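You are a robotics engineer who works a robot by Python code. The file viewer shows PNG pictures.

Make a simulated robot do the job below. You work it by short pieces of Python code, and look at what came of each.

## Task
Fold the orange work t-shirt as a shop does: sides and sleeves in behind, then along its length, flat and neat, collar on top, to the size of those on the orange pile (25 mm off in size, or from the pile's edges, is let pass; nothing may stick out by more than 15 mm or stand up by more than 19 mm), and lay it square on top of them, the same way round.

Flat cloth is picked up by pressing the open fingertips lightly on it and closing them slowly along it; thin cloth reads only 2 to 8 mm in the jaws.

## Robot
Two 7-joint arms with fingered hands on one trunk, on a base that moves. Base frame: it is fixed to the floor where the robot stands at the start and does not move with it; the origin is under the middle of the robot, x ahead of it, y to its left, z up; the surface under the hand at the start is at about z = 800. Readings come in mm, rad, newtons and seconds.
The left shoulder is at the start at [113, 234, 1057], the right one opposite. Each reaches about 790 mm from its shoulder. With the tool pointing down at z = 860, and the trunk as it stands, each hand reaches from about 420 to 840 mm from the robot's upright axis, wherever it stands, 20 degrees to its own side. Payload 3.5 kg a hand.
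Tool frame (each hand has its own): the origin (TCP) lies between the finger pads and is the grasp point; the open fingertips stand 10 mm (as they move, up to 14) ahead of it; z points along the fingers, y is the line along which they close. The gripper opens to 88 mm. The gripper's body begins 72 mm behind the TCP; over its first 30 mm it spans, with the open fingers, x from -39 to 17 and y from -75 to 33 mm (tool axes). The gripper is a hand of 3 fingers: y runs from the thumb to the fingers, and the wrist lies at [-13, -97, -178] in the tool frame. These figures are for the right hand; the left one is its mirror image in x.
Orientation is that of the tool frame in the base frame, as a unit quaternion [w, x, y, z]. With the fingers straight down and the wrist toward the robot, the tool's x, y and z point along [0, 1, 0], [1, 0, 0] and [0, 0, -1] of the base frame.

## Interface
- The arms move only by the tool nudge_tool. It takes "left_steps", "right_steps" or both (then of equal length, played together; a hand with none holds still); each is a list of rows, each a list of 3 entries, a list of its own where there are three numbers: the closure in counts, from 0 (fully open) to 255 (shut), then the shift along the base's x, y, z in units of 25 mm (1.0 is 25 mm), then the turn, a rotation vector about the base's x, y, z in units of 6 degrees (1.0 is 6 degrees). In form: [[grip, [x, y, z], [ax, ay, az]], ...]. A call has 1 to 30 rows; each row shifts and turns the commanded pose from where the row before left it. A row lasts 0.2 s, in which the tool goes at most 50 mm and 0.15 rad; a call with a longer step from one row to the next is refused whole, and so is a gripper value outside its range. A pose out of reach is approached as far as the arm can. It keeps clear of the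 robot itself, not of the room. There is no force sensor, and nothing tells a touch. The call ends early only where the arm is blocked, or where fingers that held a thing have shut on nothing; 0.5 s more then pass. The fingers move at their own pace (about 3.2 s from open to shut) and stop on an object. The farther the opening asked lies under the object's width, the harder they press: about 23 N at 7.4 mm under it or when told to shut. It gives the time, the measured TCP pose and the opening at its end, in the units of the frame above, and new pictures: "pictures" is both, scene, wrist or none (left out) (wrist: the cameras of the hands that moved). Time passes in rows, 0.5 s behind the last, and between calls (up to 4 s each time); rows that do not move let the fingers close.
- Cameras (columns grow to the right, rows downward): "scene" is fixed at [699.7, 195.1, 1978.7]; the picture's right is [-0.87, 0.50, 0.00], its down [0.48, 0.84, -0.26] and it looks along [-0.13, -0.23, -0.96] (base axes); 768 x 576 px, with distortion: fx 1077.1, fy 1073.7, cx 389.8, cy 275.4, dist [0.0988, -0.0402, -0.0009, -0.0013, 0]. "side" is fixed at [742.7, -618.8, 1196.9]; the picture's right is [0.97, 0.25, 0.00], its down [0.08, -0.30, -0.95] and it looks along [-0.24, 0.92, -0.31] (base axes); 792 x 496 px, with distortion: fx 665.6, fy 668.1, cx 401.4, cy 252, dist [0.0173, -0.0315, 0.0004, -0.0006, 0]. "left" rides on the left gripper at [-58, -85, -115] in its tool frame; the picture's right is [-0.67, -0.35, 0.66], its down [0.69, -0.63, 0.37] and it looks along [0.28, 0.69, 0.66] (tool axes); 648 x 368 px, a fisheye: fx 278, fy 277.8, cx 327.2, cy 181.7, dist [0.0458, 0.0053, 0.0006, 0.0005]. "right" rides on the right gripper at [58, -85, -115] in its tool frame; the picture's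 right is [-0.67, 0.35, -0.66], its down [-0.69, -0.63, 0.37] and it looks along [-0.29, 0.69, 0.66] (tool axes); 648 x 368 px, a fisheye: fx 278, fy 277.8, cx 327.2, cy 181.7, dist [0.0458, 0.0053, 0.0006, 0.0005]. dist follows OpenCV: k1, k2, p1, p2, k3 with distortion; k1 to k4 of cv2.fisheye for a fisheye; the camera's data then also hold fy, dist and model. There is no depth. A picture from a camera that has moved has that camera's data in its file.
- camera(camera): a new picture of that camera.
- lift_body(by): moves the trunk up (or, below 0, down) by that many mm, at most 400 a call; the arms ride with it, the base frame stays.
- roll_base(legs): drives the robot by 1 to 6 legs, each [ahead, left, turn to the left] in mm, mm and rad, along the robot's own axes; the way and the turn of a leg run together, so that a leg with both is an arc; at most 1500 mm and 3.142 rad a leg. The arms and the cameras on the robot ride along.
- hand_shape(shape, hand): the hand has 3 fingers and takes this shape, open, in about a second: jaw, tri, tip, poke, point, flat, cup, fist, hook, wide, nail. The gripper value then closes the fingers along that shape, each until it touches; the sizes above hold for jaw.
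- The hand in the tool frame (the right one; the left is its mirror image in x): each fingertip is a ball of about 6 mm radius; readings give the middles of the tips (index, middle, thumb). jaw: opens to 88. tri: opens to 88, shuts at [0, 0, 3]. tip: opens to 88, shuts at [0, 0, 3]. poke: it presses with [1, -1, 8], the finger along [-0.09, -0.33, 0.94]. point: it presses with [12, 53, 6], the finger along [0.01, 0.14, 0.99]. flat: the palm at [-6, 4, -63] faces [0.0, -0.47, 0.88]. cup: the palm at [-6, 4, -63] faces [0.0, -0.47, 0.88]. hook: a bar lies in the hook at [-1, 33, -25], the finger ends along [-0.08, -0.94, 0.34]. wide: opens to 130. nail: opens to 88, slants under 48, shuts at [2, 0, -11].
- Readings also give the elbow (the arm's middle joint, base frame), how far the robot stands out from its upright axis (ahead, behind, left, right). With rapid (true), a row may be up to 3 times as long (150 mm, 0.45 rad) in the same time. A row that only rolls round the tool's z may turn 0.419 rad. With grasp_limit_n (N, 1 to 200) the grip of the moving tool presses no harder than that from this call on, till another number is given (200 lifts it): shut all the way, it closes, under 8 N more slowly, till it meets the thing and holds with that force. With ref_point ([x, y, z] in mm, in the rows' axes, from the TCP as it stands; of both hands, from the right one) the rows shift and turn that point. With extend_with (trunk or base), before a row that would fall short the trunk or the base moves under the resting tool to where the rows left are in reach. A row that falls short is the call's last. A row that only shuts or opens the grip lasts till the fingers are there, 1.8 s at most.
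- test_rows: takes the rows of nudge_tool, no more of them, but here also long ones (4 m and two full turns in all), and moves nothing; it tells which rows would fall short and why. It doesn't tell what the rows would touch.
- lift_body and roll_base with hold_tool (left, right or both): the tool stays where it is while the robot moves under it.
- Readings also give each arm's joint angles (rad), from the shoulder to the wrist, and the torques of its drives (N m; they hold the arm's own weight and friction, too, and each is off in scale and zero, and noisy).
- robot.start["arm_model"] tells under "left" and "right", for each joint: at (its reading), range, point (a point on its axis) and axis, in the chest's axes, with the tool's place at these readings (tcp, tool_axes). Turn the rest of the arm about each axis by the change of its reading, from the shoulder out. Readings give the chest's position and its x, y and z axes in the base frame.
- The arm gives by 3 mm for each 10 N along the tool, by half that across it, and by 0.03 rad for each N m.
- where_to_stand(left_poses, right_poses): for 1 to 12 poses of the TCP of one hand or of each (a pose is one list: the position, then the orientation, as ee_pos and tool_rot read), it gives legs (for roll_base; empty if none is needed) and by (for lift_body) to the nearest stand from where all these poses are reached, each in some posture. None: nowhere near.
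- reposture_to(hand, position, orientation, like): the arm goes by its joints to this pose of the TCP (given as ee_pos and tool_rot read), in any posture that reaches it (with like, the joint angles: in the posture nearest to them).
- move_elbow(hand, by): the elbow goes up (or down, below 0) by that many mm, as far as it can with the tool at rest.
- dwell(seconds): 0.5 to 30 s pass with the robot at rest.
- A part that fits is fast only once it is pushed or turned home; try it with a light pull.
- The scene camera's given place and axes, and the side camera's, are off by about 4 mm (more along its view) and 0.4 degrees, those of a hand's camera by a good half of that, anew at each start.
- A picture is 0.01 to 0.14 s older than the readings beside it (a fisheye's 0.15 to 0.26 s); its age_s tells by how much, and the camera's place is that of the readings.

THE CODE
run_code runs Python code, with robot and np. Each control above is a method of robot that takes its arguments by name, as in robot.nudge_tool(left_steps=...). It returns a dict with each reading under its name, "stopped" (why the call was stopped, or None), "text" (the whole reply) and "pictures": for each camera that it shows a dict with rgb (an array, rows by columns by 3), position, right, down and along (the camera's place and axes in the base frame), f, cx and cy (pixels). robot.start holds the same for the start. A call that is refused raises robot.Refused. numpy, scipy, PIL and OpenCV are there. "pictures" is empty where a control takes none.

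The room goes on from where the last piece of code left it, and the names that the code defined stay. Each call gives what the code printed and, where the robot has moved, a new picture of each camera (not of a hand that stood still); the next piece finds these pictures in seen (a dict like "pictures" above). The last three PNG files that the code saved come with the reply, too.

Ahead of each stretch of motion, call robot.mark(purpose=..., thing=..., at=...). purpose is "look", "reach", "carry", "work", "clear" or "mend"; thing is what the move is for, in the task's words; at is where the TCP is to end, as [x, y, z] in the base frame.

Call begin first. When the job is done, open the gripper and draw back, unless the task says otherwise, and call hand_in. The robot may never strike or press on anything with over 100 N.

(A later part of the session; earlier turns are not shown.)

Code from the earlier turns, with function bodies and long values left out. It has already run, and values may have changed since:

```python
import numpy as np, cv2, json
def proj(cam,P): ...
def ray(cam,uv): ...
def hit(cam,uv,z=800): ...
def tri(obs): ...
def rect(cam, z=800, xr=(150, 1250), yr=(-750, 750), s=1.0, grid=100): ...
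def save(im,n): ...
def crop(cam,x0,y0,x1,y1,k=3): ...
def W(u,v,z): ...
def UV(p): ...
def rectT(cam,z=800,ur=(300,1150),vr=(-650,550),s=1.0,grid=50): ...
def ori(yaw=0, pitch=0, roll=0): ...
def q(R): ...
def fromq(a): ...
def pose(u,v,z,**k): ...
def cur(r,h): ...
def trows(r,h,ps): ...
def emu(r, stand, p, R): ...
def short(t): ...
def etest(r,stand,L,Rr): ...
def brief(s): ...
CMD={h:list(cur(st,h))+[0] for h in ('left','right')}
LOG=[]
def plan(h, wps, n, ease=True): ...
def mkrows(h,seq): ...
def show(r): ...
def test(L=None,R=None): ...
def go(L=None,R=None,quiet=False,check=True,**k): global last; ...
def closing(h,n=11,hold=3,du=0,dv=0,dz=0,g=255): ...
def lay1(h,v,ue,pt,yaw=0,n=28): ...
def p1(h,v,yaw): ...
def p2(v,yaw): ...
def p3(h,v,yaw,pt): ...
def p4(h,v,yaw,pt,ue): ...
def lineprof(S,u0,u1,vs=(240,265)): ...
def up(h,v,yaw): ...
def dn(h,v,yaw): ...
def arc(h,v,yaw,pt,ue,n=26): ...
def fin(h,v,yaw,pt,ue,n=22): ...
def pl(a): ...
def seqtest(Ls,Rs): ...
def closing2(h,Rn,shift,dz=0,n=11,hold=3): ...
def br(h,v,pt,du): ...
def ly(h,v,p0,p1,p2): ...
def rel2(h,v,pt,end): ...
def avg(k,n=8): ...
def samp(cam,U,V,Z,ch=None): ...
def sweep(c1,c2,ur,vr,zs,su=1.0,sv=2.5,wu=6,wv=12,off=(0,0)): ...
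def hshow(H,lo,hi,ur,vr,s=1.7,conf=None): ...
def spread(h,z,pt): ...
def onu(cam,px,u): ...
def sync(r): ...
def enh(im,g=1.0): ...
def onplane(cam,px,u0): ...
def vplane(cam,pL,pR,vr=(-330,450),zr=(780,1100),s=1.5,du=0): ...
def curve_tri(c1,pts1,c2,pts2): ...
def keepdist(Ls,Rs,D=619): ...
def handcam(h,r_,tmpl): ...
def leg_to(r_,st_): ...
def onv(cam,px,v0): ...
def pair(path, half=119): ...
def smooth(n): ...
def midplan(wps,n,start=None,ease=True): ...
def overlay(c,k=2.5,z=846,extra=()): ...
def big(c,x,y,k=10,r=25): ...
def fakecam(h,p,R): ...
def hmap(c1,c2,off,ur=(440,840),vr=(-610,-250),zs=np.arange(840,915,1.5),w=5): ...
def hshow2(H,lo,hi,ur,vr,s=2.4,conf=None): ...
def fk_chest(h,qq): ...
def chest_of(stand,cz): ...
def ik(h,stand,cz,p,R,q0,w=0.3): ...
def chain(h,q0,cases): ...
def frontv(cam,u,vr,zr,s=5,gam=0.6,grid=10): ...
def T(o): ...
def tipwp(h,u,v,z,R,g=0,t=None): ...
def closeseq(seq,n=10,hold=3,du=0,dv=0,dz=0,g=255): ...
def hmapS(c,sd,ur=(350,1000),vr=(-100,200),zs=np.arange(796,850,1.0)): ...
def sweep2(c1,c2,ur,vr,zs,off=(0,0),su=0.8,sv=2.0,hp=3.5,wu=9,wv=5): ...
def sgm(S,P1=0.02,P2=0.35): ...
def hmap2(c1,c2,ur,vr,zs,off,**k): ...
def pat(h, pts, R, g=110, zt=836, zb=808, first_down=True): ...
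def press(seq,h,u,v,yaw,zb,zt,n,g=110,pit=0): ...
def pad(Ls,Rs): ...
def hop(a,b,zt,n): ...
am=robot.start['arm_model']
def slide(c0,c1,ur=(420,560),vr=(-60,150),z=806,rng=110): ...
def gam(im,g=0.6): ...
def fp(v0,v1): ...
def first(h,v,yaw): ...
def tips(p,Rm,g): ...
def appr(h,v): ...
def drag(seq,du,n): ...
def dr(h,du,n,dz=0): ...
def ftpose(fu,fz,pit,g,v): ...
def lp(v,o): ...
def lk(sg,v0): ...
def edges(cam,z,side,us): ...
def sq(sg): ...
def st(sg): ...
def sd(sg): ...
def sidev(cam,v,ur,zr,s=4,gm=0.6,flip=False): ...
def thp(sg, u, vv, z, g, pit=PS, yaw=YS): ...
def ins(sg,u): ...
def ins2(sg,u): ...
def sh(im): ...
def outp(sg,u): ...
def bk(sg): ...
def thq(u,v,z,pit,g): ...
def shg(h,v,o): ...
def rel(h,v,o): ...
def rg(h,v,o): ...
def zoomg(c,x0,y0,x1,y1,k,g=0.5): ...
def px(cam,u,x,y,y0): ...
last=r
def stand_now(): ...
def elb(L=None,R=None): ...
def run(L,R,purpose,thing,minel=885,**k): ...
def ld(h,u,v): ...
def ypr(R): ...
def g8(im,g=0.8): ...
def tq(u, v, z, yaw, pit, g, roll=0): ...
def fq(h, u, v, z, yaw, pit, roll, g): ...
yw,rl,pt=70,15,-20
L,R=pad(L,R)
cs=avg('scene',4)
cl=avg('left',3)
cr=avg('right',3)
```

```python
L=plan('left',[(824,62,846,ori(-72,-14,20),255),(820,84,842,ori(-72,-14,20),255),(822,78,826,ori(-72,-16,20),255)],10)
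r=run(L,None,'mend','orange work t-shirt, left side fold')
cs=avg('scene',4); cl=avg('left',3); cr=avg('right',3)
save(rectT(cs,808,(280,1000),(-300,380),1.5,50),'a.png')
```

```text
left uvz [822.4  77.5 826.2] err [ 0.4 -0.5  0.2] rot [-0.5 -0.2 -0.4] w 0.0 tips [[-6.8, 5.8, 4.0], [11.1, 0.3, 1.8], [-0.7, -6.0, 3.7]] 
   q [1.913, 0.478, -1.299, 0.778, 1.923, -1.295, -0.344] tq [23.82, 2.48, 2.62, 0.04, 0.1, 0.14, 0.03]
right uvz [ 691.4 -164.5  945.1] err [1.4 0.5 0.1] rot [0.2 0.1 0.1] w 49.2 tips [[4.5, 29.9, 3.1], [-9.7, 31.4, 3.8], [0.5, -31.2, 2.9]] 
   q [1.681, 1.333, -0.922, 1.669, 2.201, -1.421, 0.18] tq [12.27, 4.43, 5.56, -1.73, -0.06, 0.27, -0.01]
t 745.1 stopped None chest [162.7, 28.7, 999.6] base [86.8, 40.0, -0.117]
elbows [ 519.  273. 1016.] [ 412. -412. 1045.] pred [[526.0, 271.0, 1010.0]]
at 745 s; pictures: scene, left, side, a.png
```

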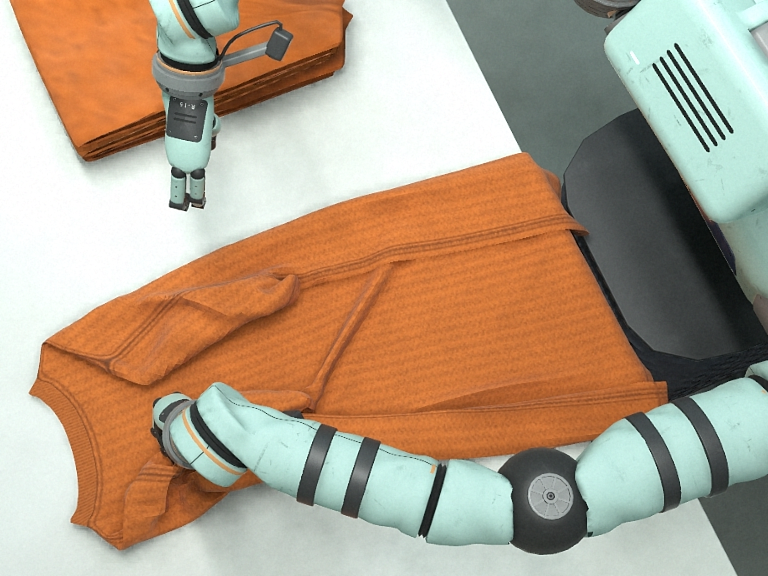

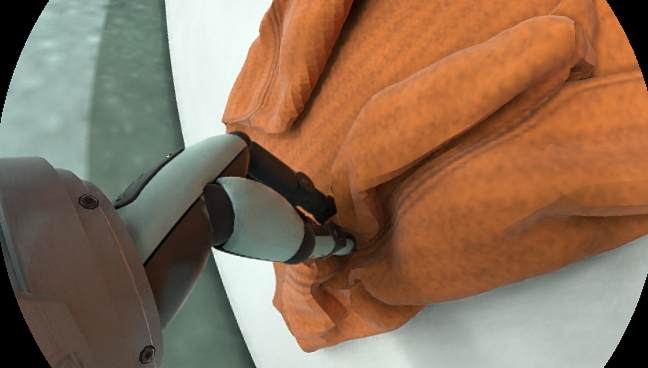

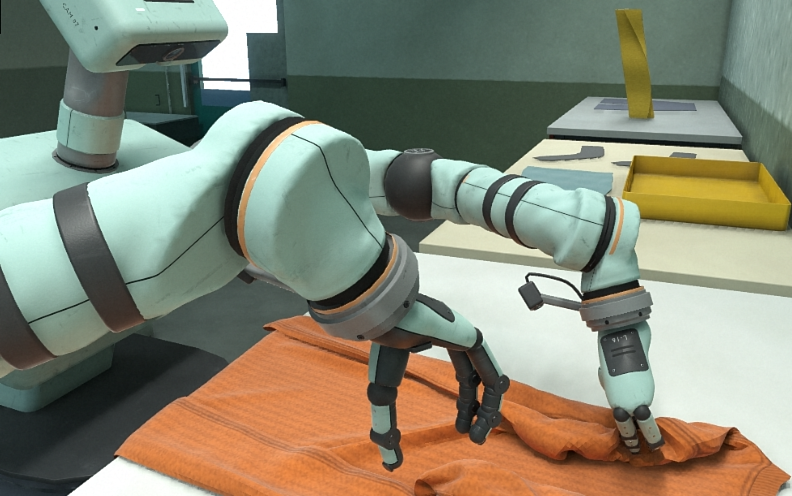

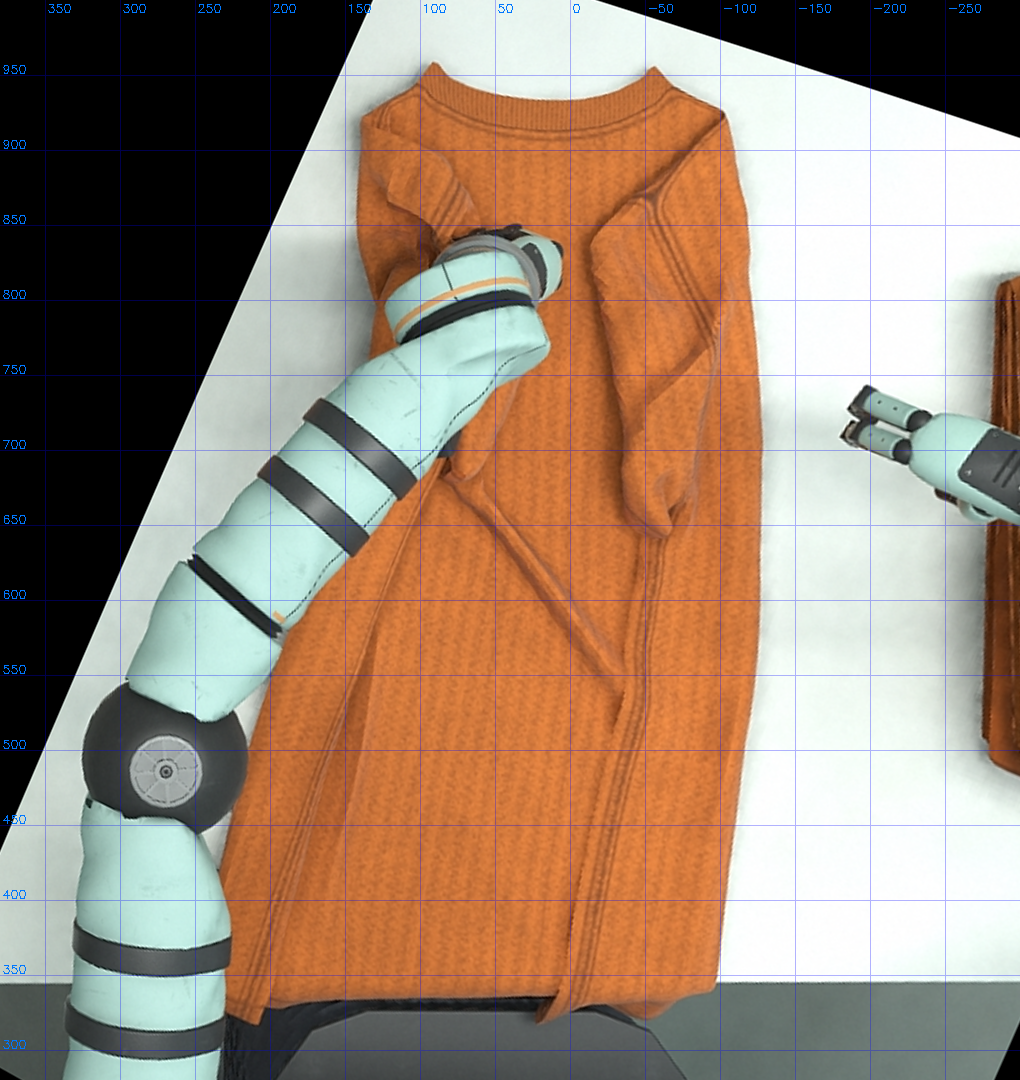

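```python
def ikerr(h,stand,cz,poses,q0):
    x=np.array(q0); out=[]
    for (u,v,z,Rm) in poses:
        x,e,el=ik(h,stand,cz,W(u,v,z),Rm,x); out.append((e,el,x.copy()))
    rg=np.array(am[h]['range']); mar=min(np.minimum(o[2]-rg[:,0],rg[:,1]-o[2]).min() for o in out)
    return round(max(o[0] for o in out),1),round(min(o[1][2] for o in out)),round(mar,2),out[-1][2].round(2).tolist()
print(am['left']['range'])
Lp=[(822,78,826,ori(-72,-16,20)),(808,70,826,ori(-66,-10,18)),(808,130,890,ori(-66,-4,18))]
Rp=[(470,100,930,ori(-45,0,0)),fq('right',410,160,809.5,-85,-20,0,70)[:4],fq('right',410,215,835,-85,-16,0,255)[:4],(390,190,900,ori(-85,-8,0)),(380,70,825,ori(-85,-18,0))]
for su in (0,30,55):
  for sv in (180,250,320):
    for sy in (-20,-30,-40):
        a=ikerr('left',(su,sv,sy),999,Lp,last['left_joint angles']); b=ikerr('right',(su,sv,sy),999,Rp,last['right_joint angles'])
        print((su,sv,sy),a[:3],b[:3])
```

```text
[[-1.15192, 2.96706], [-0.40143, 2.56563], [-2.56563, 2.56563], [0.03491, 2.51327], [-2.86234, 2.86234], [-2.86234, 2.86234], [-3.00197, 3.00197]]
(0, 180, -20) (np.float64(27.7), 1007, np.float64(0.01)) (np.float64(36.8), 1192, np.float64(0.01))
(0, 180, -30) (np.float64(0.0), 1017, np.float64(0.79)) (np.float64(30.1), 1157, np.float64(0.01))
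(0, 180, -40) (np.float64(0.0), 1032, np.float64(0.89)) (np.float64(21.9), 1118, np.float64(0.01))
(0, 250, -20) (np.float64(30.6), 1007, np.float64(0.01)) (np.float64(16.4), 1214, np.float64(0.01))
(0, 250, -30) (np.float64(38.3), 1011, np.float64(0.01)) (np.float64(9.2), 1183, np.float64(0.01))
(0, 250, -40) (np.float64(0.0), 1022, np.float64(0.87)) (np.float64(2.7), 1145, np.float64(0.01))
(0, 320, -20) (np.float64(58.4), 1003, np.float64(0.16)) (np.float64(3.9), 1193, np.float64(0.01))
(0, 320, -30) (np.float64(25.8), 1008, np.float64(0.01)) (np.float64(0.0), 1186, np.float64(0.01))
(0, 320, -40) (np.float64(0.0), 1012, np.float64(0.38)) (np.float64(0.0), 1147, np.float64(0.01))
(30, 180, -20) (np.float64(0.0), 1015, np.float64(0.64)) (np.float64(45.0), 1210, np.float64(0.01))
(30, 180, -30) (np.float64(0.0), 1026, np.float64(0.98)) (np.float64(36.9), 1180, np.float64(0.01))
(30, 180, -40) (np.float64(0.0), 1041, np.float64(0.87)) (np.float64(28.6), 1144, np.float64(0.01))
(30, 250, -20) (np.float64(29.9), 1005, np.float64(0.01)) (np.float64(27.4), 1230, np.float64(0.01))
(30, 250, -30) (np.float64(0.0), 1019, np.float64(0.76)) (np.float64(17.8), 1203, np.float64(0.01))
(30, 250, -40) (np.float64(0.0), 1032, np.float64(1.0)) (np.float64(9.0), 1171, np.float64(0.01))
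(30, 320, -20) (np.float64(40.2), 1006, np.float64(0.01)) (np.float64(16.6), 1206, np.float64(0.01))
(30, 320, -30) (np.float64(36.6), 1006, np.float64(0.01)) (np.float64(4.0), 1201, np.float64(0.01))
(30, 320, -40) (np.float64(0.0), 1022, np.float64(0.79)) (np.float64(0.0), 1174, np.float64(0.01))
(55, 180, -20) (np.float64(0.0), 1021, np.float64(0.9)) (np.float64(53.1), 1219, np.float64(0.01))
(55, 180, -30) (np.float64(0.0), 1032, np.float64(0.97)) (np.float64(44.5), 1195, np.float64(0.01))
(55, 180, -40) (np.float64(0.0), 1048, np.float64(0.82)) (np.float64(36.5), 1164, np.float64(0.01))
(55, 250, -20) (np.float64(0.0), 1013, np.float64(0.42)) (np.float64(37.1), 1236, np.float64(0.01))
(55, 250, -30) (np.float64(0.0), 1026, np.float64(0.97)) (np.float64(27.0), 1217, np.float64(0.01))
(55, 250, -40) (np.float64(0.0), 1038, np.float64(0.92)) (np.float64(18.5), 1190, np.float64(0.01))
(55, 320, -20) (np.float64(25.5), 1008, np.float64(0.01)) (np.float64(26.8), 1216, np.float64(0.01))
(55, 320, -30) (np.float64(0.0), 1016, np.float64(0.52)) (np.float64(13.9), 1212, np.float64(0.01))
(55, 320, -40) (np.float64(0.0), 1029, np.float64(0.99)) (np.float64(2.9), 1195, np.float64(0.01))
at 745 s; pictures: none, as the robot has not moved
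```

```python
for rl in (0,12):
  Rp=[(470,100,930,ori(-60,0,rl)),fq('right',410,160,809.5,-85,-20,rl,70)[:4],fq('right',410,215,835,-85,-16,rl,255)[:4],(390,190,900,ori(-85,-8,rl)),(380,70,825,ori(-85,-18,rl))]
  for su in (-40,-20,0):
    for sv in (250,290,330):
      for sy in (-36,-44):
        a=ikerr('left',(su,sv,sy),999,Lp,last['left_joint angles']); b=ikerr('right',(su,sv,sy),999,Rp,last['right_joint angles'])
        if a[0]<1 and b[0]<1: print(rl,(su,sv,sy),[float(x) for x in a[:3]],[float(x) for x in b[:3]],b[3])
```

```text
0 (-20, 250, -44) [0.0, 1021.0, 0.8] [0.0, 1115.0, 0.02] [2.54, 0.16, -1.8, 1.55, 2.42, -1.52, 2.89]
0 (-20, 290, -44) [0.0, 1015.0, 0.59] [0.0, 1130.0, 0.05] [2.51, 0.25, -1.83, 1.6, 2.37, -1.51, 2.84]
0 (0, 250, -44) [0.0, 1028.0, 0.95] [0.0, 1136.0, 0.01] [2.6, 0.19, -1.83, 1.65, 2.42, -1.45, 2.9]
0 (0, 290, -36) [0.0, 1012.0, 0.39] [0.0, 1170.0, 0.01] [2.62, 0.42, -1.98, 1.86, 2.36, -1.33, 2.9]
0 (0, 290, -44) [0.0, 1022.0, 0.82] [0.0, 1148.0, 0.04] [2.56, 0.28, -1.86, 1.7, 2.37, -1.44, 2.86]
0 (0, 330, -44) [0.0, 1015.0, 0.57] [0.0, 1150.0, 0.05] [2.5, 0.38, -1.86, 1.72, 2.31, -1.47, 2.82]
at 745 s; pictures: none, as the robot has not moved
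```

```python
print(LOG[70]['right_joint angles'],LOG[70]['chest position'],UV(np.array(LOG[70]['right_elbow'])), LOG[110]['right_joint angles'])
for yw_,pt_ in ((-85,-20),(-70,-15),(-60,-15),(-70,-8)):
  Rp=[(470,100,930,ori(-45,0,0)),fq('right',420,160,809.5,yw_,pt_,0,70)[:4],fq('right',420,215,835,yw_,pt_,0,255)[:4],(400,190,900,ori(yw_,-8,0)),(390,70,825,ori(yw_,pt_,0))]
  for su in (-30,0):
    for sv in (200,250,300):
      for sy in (-36,-46):
        a=ikerr('left',(su,sv,sy),999,Lp,last['left_joint angles']); b=ikerr('right',(su,sv,sy),999,Rp,LOG[70]['right_joint angles'])
        if a[0]<1 and b[0]<1: print(yw_,pt_,(su,sv,sy),[float(x) for x in a[:3]],[float(x) for x in b[:3]],b[3])
```

```text
[1.794, 0.009, -1.824, 1.225, -2.342, 1.932, -1.108] [98.6, 235.7, 1140.8] [ 305.1781021   -19.57871286 1134.        ] [1.356, 1.115, -0.979, 1.491, 2.519, -1.606, -0.752]
-85 -20 (-30, 200, -36) [0.0, 1013.0, 0.61] [0.0, 1056.0, 0.07] [2.16, 0.2, -1.42, 1.55, -2.21, 2.07, -1.19]
-85 -20 (-30, 300, -46) [0.0, 1012.0, 0.46] [0.0, 1060.0, 0.16] [2.18, 0.23, -1.48, 1.45, -2.18, 1.95, -1.43]
-85 -20 (0, 200, -36) [0.0, 1023.0, 0.93] [0.0, 1060.0, 0.15] [2.15, 0.25, -1.4, 1.7, -2.22, 2.09, -1.1]
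-85 -20 (0, 250, -36) [0.0, 1017.0, 0.72] [0.0, 1064.0, 0.31] [2.13, 0.39, -1.44, 1.78, -2.2, 2.04, -1.15]
-85 -20 (0, 250, -46) [0.0, 1032.0, 0.93] [0.0, 1060.0, 0.09] [2.19, 0.17, -1.43, 1.57, -2.2, 2.01, -1.29]
-85 -20 (0, 300, -46) [0.0, 1023.0, 0.84] [0.0, 1065.0, 0.24] [2.16, 0.3, -1.46, 1.62, -2.19, 1.97, -1.34]
-70 -15 (-30, 200, -36) [0.0, 1013.0, 0.61] [0.0, 1066.0, 0.07] [2.22, 0.2, -1.48, 1.6, -2.23, 2.0, -1.36]
-70 -15 (-30, 250, -46) [0.0, 1020.0, 0.76] [0.0, 1064.0, 0.01] [2.33, 0.11, -1.57, 1.46, -2.06, 1.79, -1.47]
-70 -15 (-30, 300, -46) [0.0, 1012.0, 0.46] [0.0, 1070.0, 0.17] [2.22, 0.23, -1.52, 1.52, -2.22, 1.88, -1.58]
-70 -15 (0, 200, -36) [0.0, 1023.0, 0.93] [0.0, 1071.0, 0.14] [2.22, 0.24, -1.46, 1.73, -2.24, 2.03, -1.28]
-70 -15 (0, 250, -36) [0.0, 1017.0, 0.72] [0.0, 1077.0, 0.31] [2.19, 0.38, -1.49, 1.82, -2.24, 1.99, -1.32]
-70 -15 (0, 250, -46) [0.0, 1032.0, 0.93] [0.0, 1071.0, 0.09] [2.24, 0.17, -1.47, 1.62, -2.23, 1.95, -1.45]
-70 -15 (0, 300, -46) [0.0, 1023.0, 0.84] [0.0, 1076.0, 0.25] [2.21, 0.3, -1.5, 1.67, -2.23, 1.9, -1.5]
-60 -15 (-30, 200, -36) [0.0, 1013.0, 0.61] [0.0, 1070.0, 0.12] [2.22, 0.22, -1.48, 1.64, -2.24, 1.93, -1.47]
-60 -15 (-30, 250, -46) [0.0, 1020.0, 0.76] [0.0, 1068.0, 0.05] [2.24, 0.14, -1.48, 1.5, -2.23, 1.85, -1.64]
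-60 -15 (-30, 300, -46) [0.0, 1012.0, 0.46] [0.0, 1073.0, 0.21] [2.21, 0.26, -1.51, 1.56, -2.22, 1.81, -1.69]
-60 -15 (0, 200, -36) [0.0, 1023.0, 0.93] [0.0, 1075.0, 0.18] [2.22, 0.26, -1.47, 1.77, -2.25, 1.96, -1.39]
-60 -15 (0, 250, -36) [0.0, 1017.0, 0.72] [0.0, 1080.0, 0.34] [2.19, 0.41, -1.5, 1.86, -2.25, 1.92, -1.43]
-60 -15 (0, 250, -46) [0.0, 1032.0, 0.93] [0.0, 1074.0, 0.13] [2.23, 0.2, -1.47, 1.66, -2.24, 1.88, -1.56]
-60 -15 (0, 300, -46) [0.0, 1023.0, 0.84] [0.0, 1078.0, 0.28] [2.2, 0.33, -1.5, 1.71, -2.24, 1.83, -1.62]
-70 -8 (-30, 200, -36) [0.0, 1013.0, 0.61] [0.8, 1069.0, 0.01] [2.39, 0.14, -1.63, 1.59, -2.08, 1.89, -1.27]
-70 -8 (-30, 300, -46) [0.0, 1012.0, 0.46] [0.0, 1074.0, 0.12] [2.27, 0.19, -1.56, 1.54, -2.28, 1.92, -1.53]
-70 -8 (0, 200, -36) [0.0, 1023.0, 0.93] [0.0, 1076.0, 0.08] [2.29, 0.18, -1.51, 1.72, -2.28, 2.08, -1.26]
-70 -8 (0, 250, -36) [0.0, 1017.0, 0.72] [0.0, 1084.0, 0.25] [2.25, 0.33, -1.55, 1.82, -2.29, 2.04, -1.29]
-70 -8 (0, 250, -46) [0.0, 1032.0, 0.93] [0.0, 1076.0, 0.04] [2.3, 0.12, -1.52, 1.62, -2.29, 1.99, -1.41]
-70 -8 (0, 300, -46) [0.0, 1023.0, 0.84] [0.0, 1082.0, 0.2] [2.27, 0.25, -1.55, 1.69, -2.3, 1.94, -1.45]
at 745 s; pictures: none, as the robot has not moved
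```

```python
def yprs(k): return tuple(k[:3])+tuple(ypr(k[3]))
for yw_,pt_ in ((60,35),(75,35),(45,35),(75,20)):
  Rp=[(480,40,930,ori(30,10,0)),tq(425,150,809.5,yw_,pt_,130)[:4],tq(415,212,812,yw_,pt_,255)[:4],(395,190,900,ori(yw_,pt_-5,0)),(390,70,822,ori(yw_,pt_,0))]
  for st in ((-30,200,-36),(0,200,-30),(0,250,-36),(0,300,-44),(-30,300,-46)):
        a=ikerr('left',st,999,Lp,last['left_joint angles']); b=ikerr('right',st,999,Rp,last['right_joint angles'])
        t=brief(etest(last,st,None,[(600,-100,945,20,0,0)]+[yprs(k) for k in Rp]))
        print(yw_,pt_,st,[float(x) for x in a[:3]],[float(x) for x in b[:3]],b[3],t)
```

```text
60 35 (-30, 200, -36) [0.0, 1013.0, 0.61] [0.0, 832.0, 0.56] [1.22, 0.53, -0.9, 1.95, 1.65, -0.8, -0.16] R rows 1, 2, 3, 4, 5, 6 [row 1: the arm would meet the other arm] 155.0
60 35 (0, 200, -30) [0.0, 1016.0, 0.7] [0.0, 832.0, 0.32] [1.19, 0.79, -0.95, 2.19, 1.46, -0.63, 0.03] R rows 1, 2, 3, 4, 5, 6 [row 1: the arm would meet the other arm] 65.0
60 35 (0, 250, -36) [0.0, 1017.0, 0.72] [0.0, 817.0, 0.44] [1.08, 0.64, -0.75, 2.04, 1.8, -0.92, -0.25] R rows 1, 2, 3, 4, 5, 6 [row 1: the arm would meet the other arm] 98.0
60 35 (0, 300, -44) [0.0, 1021.0, 0.77] [0.0, 817.0, 0.58] [1.15, 0.51, -0.72, 1.82, 2.03, -1.1, -0.44] R rows 1, 2, 3, 4, 5, 6 [row 1: the arm would meet the other arm] 162.0
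60 35 (-30, 300, -46) [0.0, 1012.0, 0.46] [0.0, 828.0, 0.54] [1.24, 0.4, -0.75, 1.64, 2.08, -1.12, -0.52] R rows 1, 2, 3, 4, 5, 6 [row 1: the arm would meet the other arm] 212.0
75 35 (-30, 200, -36) [0.0, 1013.0, 0.61] [0.0, 808.0, 0.43] [1.17, 0.36, -0.72, 1.74, 2.05, -1.22, -0.45] R rows 1, 2, 3, 4, 5, 6 [row 1: the arm would meet the other arm] 155.0
75 35 (0, 200, -30) [0.0, 1016.0, 0.7] [0.0, 798.0, 0.52] [1.04, 0.54, -0.66, 1.99, 1.98, -1.15, -0.35] R rows 1, 2, 3, 4, 5, 6 [row 1: the arm would meet the other arm] 65.0
75 35 (0, 250, -36) [0.0, 1017.0, 0.72] [0.0, 805.0, 0.59] [1.1, 0.5, -0.65, 1.84, 2.17, -1.29, -0.47] R rows 1, 2, 3, 4, 5, 6 [row 1: the arm would meet the other arm] 98.0
75 35 (0, 300, -44) [0.0, 1021.0, 0.77] [0.0, 820.0, 0.51] [1.22, 0.41, -0.68, 1.59, 2.35, -1.43, -0.6] R rows 1, 2, 3, 4, 5, 6 [row 1: the arm would meet the other arm] 162.0
75 35 (-30, 300, -46) [0.0, 1012.0, 0.46] [0.0, 837.0, 0.42] [1.32, 0.29, -0.7, 1.39, 2.38, -1.47, -0.67] R rows 1, 2, 3, 4, 5, 6 [row 1: the arm would meet the other arm] 212.0
45 35 (-30, 200, -36) [0.0, 1013.0, 0.61] [0.0, 819.0, 0.4] [1.25, 0.59, -1.02, 2.12, 0.98, -0.73, 0.53] R rows 1, 2, 3, 4, 5, 6 [row 1: the arm would meet the other arm] 155.0
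45 35 (0, 200, -30) [0.0, 1016.0, 0.7] [0.0, 809.0, 0.17] [1.15, 0.77, -0.99, 2.34, 0.82, -0.79, 0.74] R rows 1, 2, 3, 4, 5, 6 [row 1: the arm would meet the other arm] 65.0
45 35 (0, 250, -36) [0.0, 1017.0, 0.72] [0.0, 804.0, 0.29] [1.16, 0.77, -0.93, 2.22, 1.14, -0.68, 0.36] R rows 1, 2, 3, 4, 5, 6 [row 1: the arm would meet the other arm] 98.0
45 35 (0, 300, -44) [0.0, 1021.0, 0.77] [0.0, 814.0, 0.43] [1.12, 0.6, -0.79, 2.02, 1.56, -0.84, -0.07] R rows 1, 2, 3, 4, 5, 6 [row 1: the arm would meet the other arm] 162.0
45 35 (-30, 300, -46) [0.0, 1012.0, 0.46] [0.0, 823.0, 0.57] [1.2, 0.48, -0.82, 1.86, 1.62, -0.86, -0.16] R rows 1, 2, 3, 4, 5, 6 [row 1: the arm would meet the other arm] 212.0
75 20 (-30, 200, -36) [0.0, 1013.0, 0.61] [0.0, 867.0, 0.45] [1.39, 0.42, -0.87, 1.75, 1.99, -1.25, -0.23] R rows 1, 2, 3, 4, 5, 6 [row 1: the arm would meet the other arm] 155.0
75 20 (0, 200, -30) [0.0, 1016.0, 0.7] [0.0, 863.0, 0.5] [1.29, 0.62, -0.84, 2.01, 1.91, -1.18, -0.1] R rows 1, 2, 3, 4, 5, 6 [row 1: the arm would meet the other arm] 65.0
75 20 (0, 250, -36) [0.0, 1017.0, 0.72] [0.0, 865.0, 0.62] [1.32, 0.58, -0.82, 1.87, 2.08, -1.29, -0.27] R rows 1, 2, 3, 4, 5, 6 [row 1: the arm would meet the other arm] 98.0
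75 20 (0, 300, -44) [0.0, 1021.0, 0.77] [0.0, 876.0, 0.56] [1.41, 0.47, -0.84, 1.64, 2.26, -1.41, -0.44] R rows 1, 2, 3, 4, 5, 6 [row 1: the arm would meet the other arm] 162.0
75 20 (-30, 300, -46) [0.0, 1012.0, 0.46] [0.0, 887.0, 0.44] [1.48, 0.35, -0.85, 1.43, 2.29, -1.46, -0.51] R rows 1, 2, 3, 4, 5, 6 [row 1: the arm would meet the other arm] 212.0
at 745 s; pictures: scene, side
```

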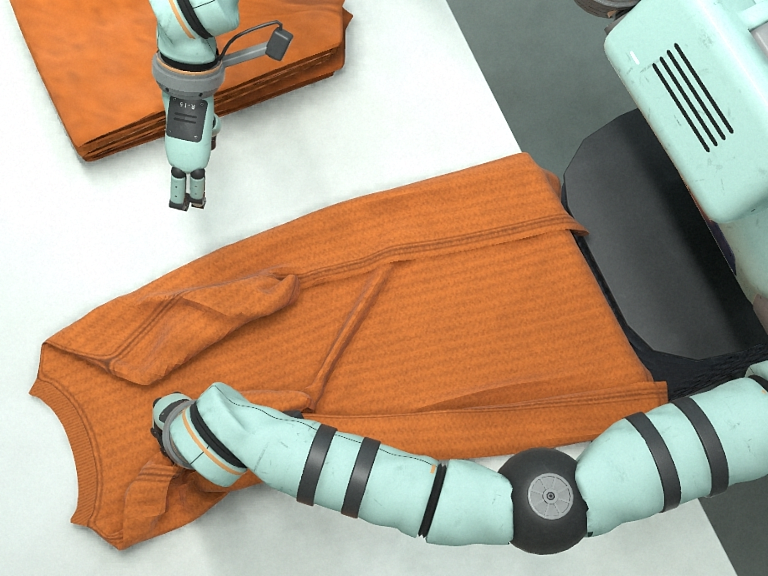

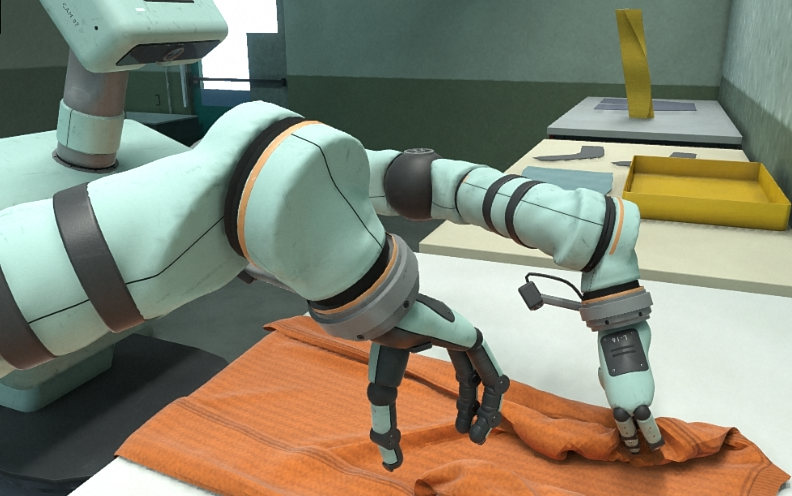

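```python
robot.mark(purpose='reach',thing='orange work t-shirt, left flap near the hem',at=W(430,150,830).tolist())
leg=leg_to(last,(5,200,-30)); print(leg)
r=robot.roll_base(legs=[leg],hold_tool='left'); last=r; LOG.append(r)
keepL=CMD['left'][0].copy(); sync(r); show(r); print(stand_now(),UV(np.array(r['left_elbow'])),UV(np.array(r['right_elbow'])))
cs=avg('scene',5); cd=avg('side',5); cr=avg('right',3)
save(rectT(cs,808,(280,1000),(-300,380),1.5,50),'a.png')
```

```text
[-114.54348817907155, 126.67181330664158, -0.5200451769779303]
left uvz [822.6  80.  826.3] err [0. 0. 0.] rot [0. 0. 0.] w 0.0 tips [[-6.8, 5.8, 4.0], [11.1, 0.3, 1.8], [-0.7, -6.0, 3.7]] 
   q [1.789, 0.883, -1.276, 0.775, 1.888, -1.307, -0.227] tq [23.35, 3.2, 2.54, 0.14, 0.01, 0.09, 0.09]
right uvz [ 430.2 -287.   944.8] err [0. 0. 0.] rot [0. 0. 0.] w 49.2 tips [[4.5, 29.9, 3.1], [-9.7, 31.4, 3.8], [0.5, -31.2, 2.9]] 
   q [1.679, 1.333, -0.923, 1.667, 2.199, -1.419, 0.176] tq [13.12, 5.04, 5.85, -1.41, 0.02, 0.3, 0.06]
t 750.0 stopped None chest [88.6, 151.3, 1000.4] base [25.4, 196.4, -0.634]
((np.float64(3.0036139501684396), np.float64(198.0128740845866), np.float64(-29.82552421129419)), 1000.4) [ 536.75248693  297.67560829 1016.        ] [  64.62413856 -364.02434083 1045.        ]
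at 750 s; pictures: scene, right, side, a.png
```

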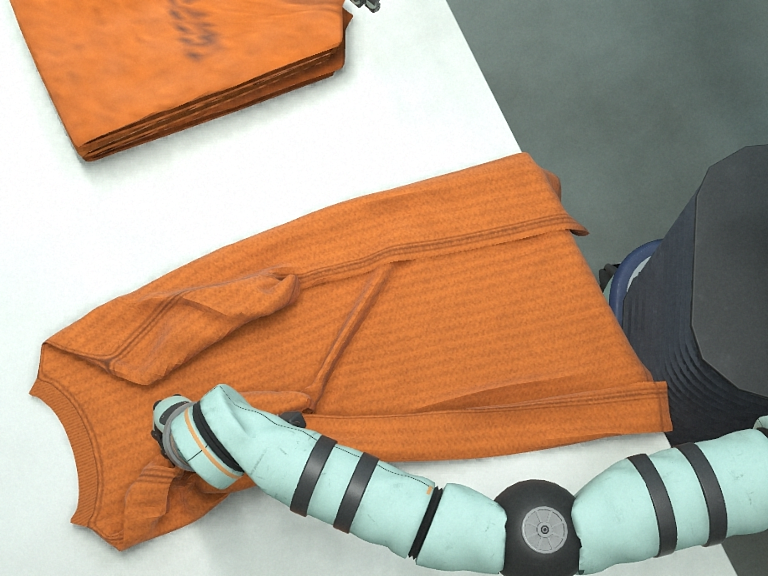

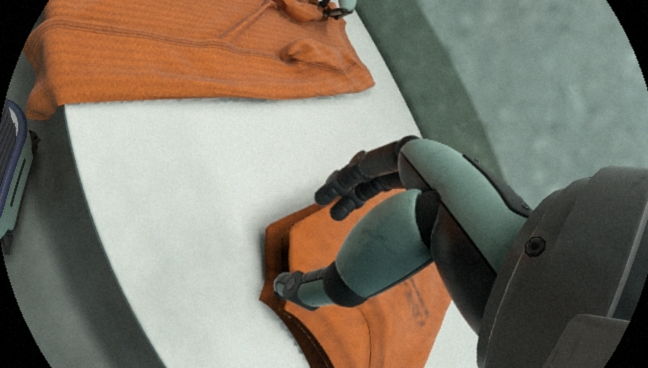

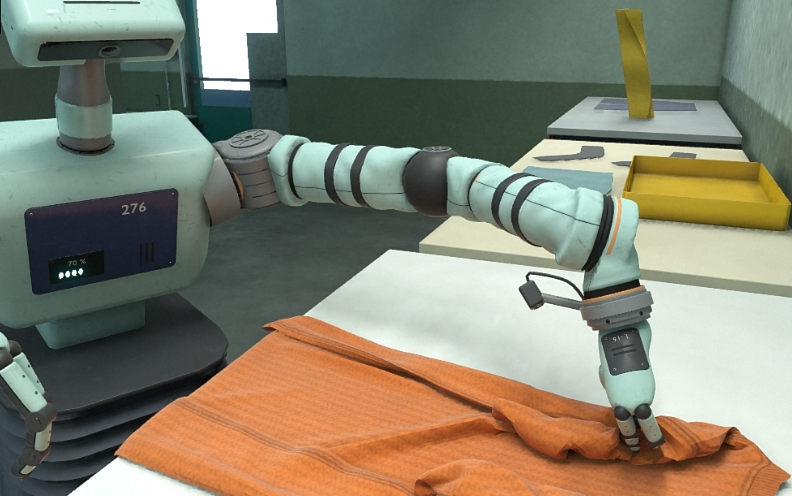

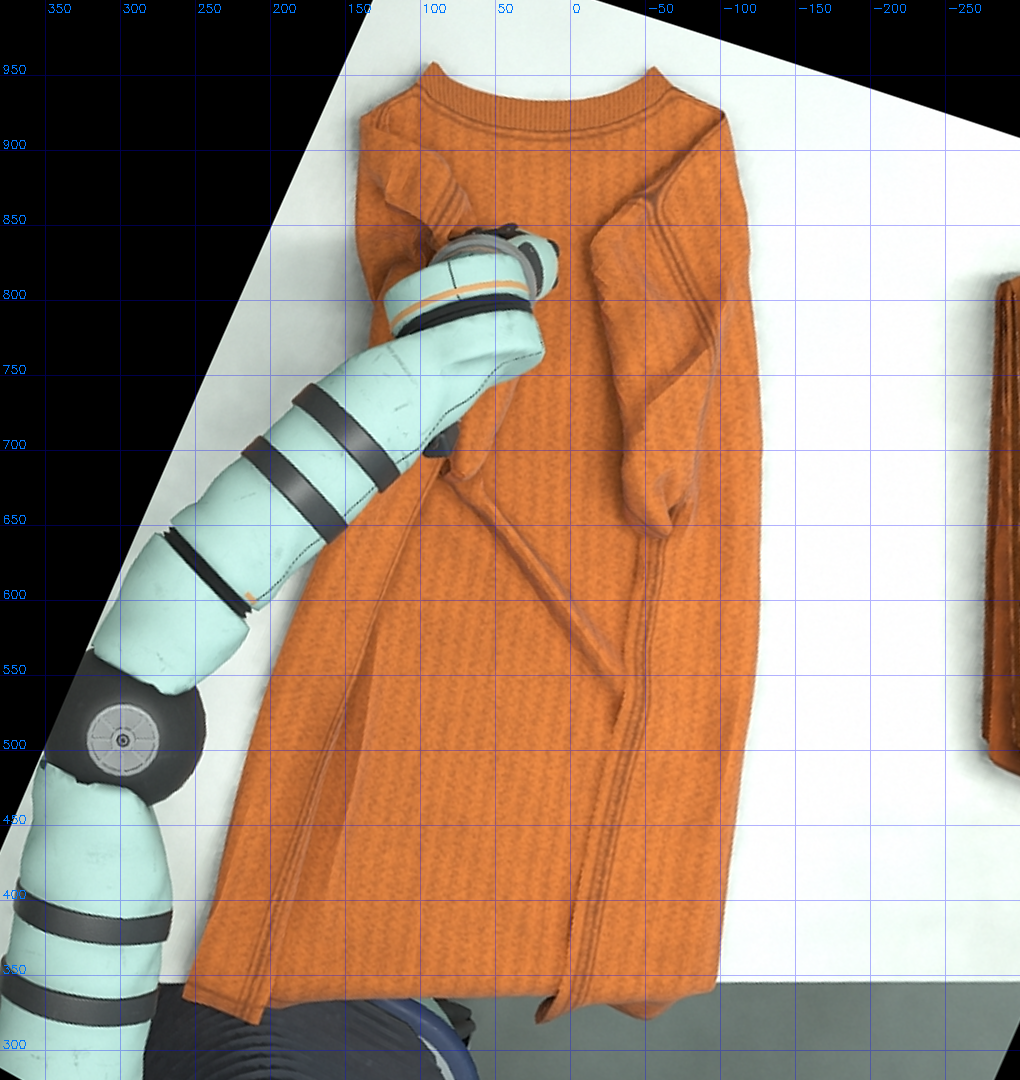

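```python
ur=(300,720); vr=(60,280)
H,Cf=hmap2(cs,cd,ur,vr,np.arange(796,856),(-5.5,0),wu=7,wv=3)
save(np.hstack([hshow2(H,800,840,ur,vr,2.4),rectT(cs,815,ur,vr,2.4,20)]),'a.png')
save(zoomg(cd,230,300,560,440,4,0.8),'b.png')
```

```text
at 750 s; pictures: a.png, b.png
```

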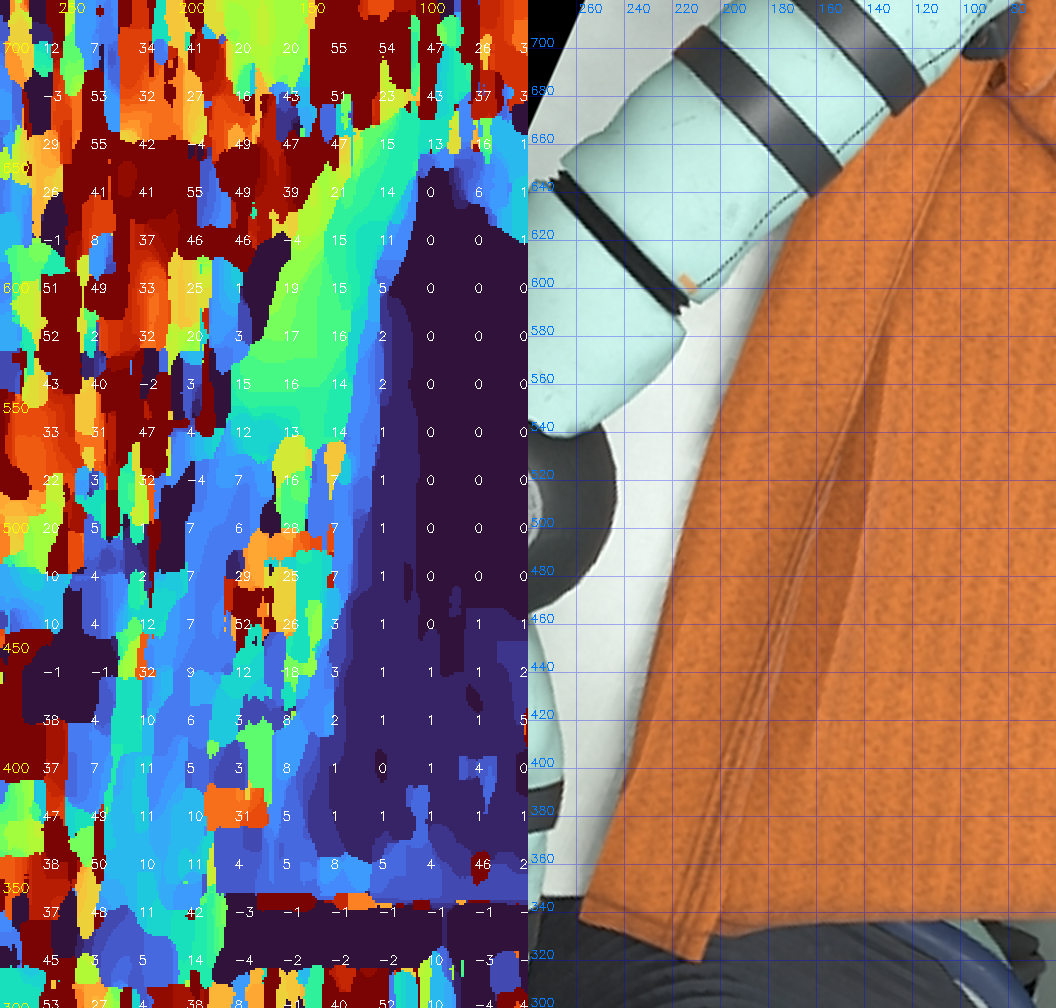

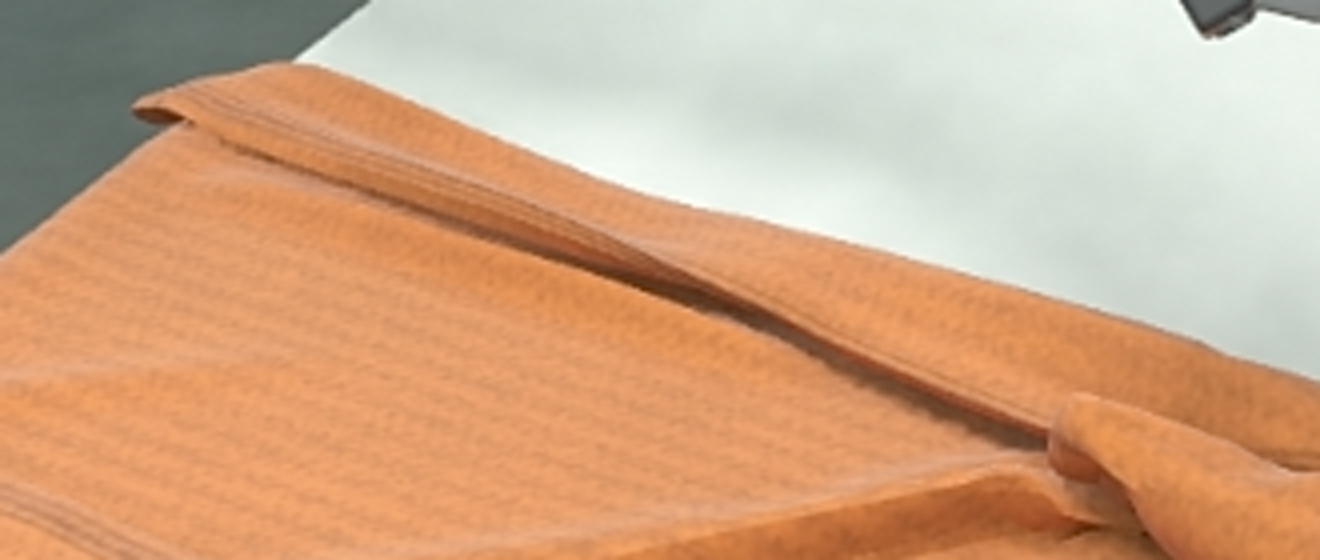

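```python
save(np.hstack([zoomg(cs,620,350,700,450,7,0.7),cv2.resize(zoomg(cd,245,305,325,365,10,0.7),(933,700))]),'a.png')
T([(cs,(667.5,381)),(cd,(263.5,327))])
for yw_,pt_ in ((85,38),(75,35),(95,38)):
    K=[(400,-60,925,ori(50,15,0),120),tq(312,165,815,yw_,pt_,120),tq(313,200,796,yw_,pt_,120),tq(318,208,822,yw_,pt_,130),tq(330,220,830,yw_,pt_,255),tq(285,230,870,yw_,pt_,255),tq(272,150,915,yw_,pt_,255),tq(272,40,815,yw_,pt_,255)]
    R=plan('right',K,30); print(yw_,pt_,brief(test(None,R)),elb(None,R))
```

```text
[311.3 208.2 800.5] [[0.9, -1.1], [1.1, 0.3]]
85 38 every row is in reach |  {'right': ([57.0, -314.0, 815.0], [57.0, -314.0, 815.0], [0.87, 0.84, -0.67, 2.3, 2.25, -1.09, -0.56])}
75 35 every row is in reach |  {'right': ([38.0, -202.0, 718.0], [38.0, -202.0, 718.0], [0.58, 0.4, -0.32, 2.41, 2.02, -1.66, -0.07])}
95 38 every row is in reach |  {'right': ([211.0, -205.0, 816.0], [85.0, -310.0, 821.0], [0.96, 0.79, -0.72, 2.19, 2.45, -1.25, -0.65])}
at 750 s; pictures: scene, side, a.png
```

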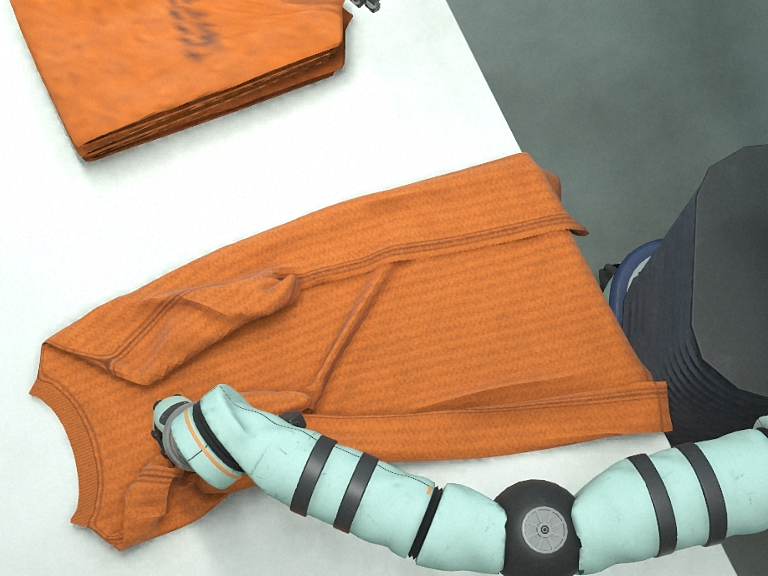

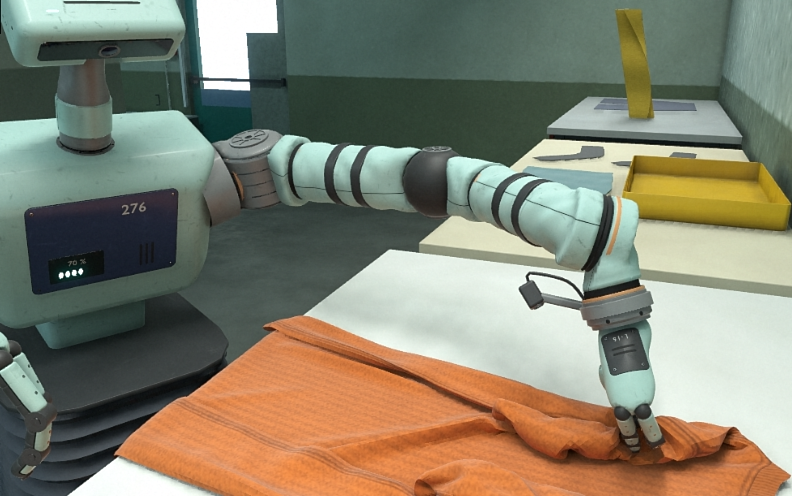

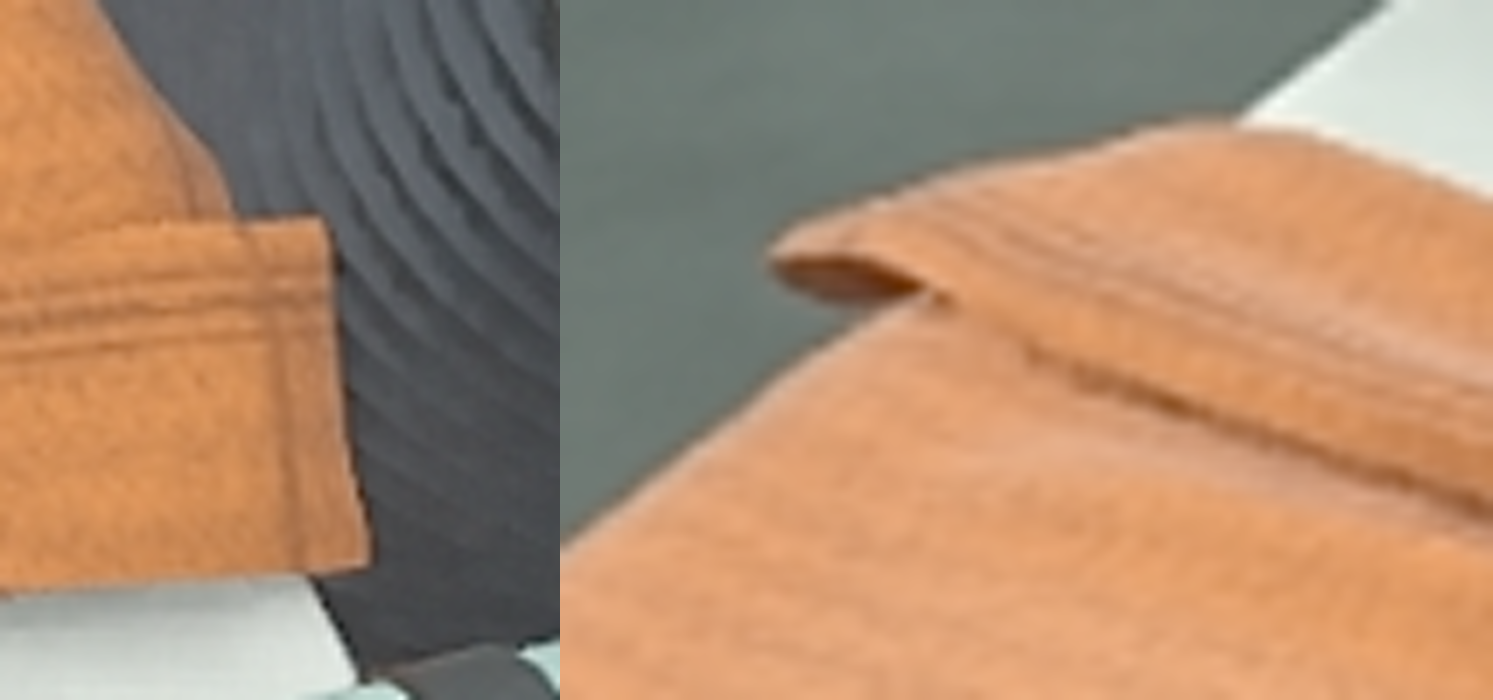

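```python
yw_,pt_=88,38
R=plan('right',[(385,-60,925,ori(55,15,0),115),tq(316,130,845,82,34,110),tq(314,178,800,yw_,pt_,110),tq(314,196,790,yw_,pt_,110)],22)
r=run(None,R,'reach','orange work t-shirt, hem corner of the left flap')
cs=avg('scene',3); cd=avg('side',3); cr=avg('right',4)
save(zoomg(cr,140,120,420,340,4.5,0.7),'a.png'); save(zoomg(cd,215,270,335,370,8,0.7),'b.png')
```

```text
left uvz [822.7  81.  826.3] err [0.1 0.9 0. ] rot [-0.1 -0.  -0. ] w 0.0 tips [[-6.8, 5.8, 4.0], [11.1, 0.3, 1.8], [-0.7, -6.0, 3.7]] 
   q [1.789, 0.881, -1.276, 0.773, 1.888, -1.306, -0.229] tq [22.94, 2.94, 2.71, -0.12, 0.06, 0.11, 0.07]
right uvz [314.7 219.1 810.8] err [-0.1 -0.4 -0.1] rot [ 0.4  0.2 -0. ] w 49.2 tips [[4.5, 29.9, 3.1], [-9.7, 31.4, 3.8], [0.5, -31.2, 2.9]] 
   q [1.225, 0.389, -1.1, 2.075, 1.73, -0.766, -0.309] tq [10.2, 0.5, 4.53, 2.55, 0.08, 0.43, 0.02]
t 755.3 stopped None chest [88.8, 152.5, 1000.5] base [25.4, 196.3, -0.634]
elbows [ 537.  298. 1016.] [ 198. -216.  817.] pred [[203.0, -218.0, 817.0]]
at 755 s; pictures: scene, right, side, a.png, b.png
```

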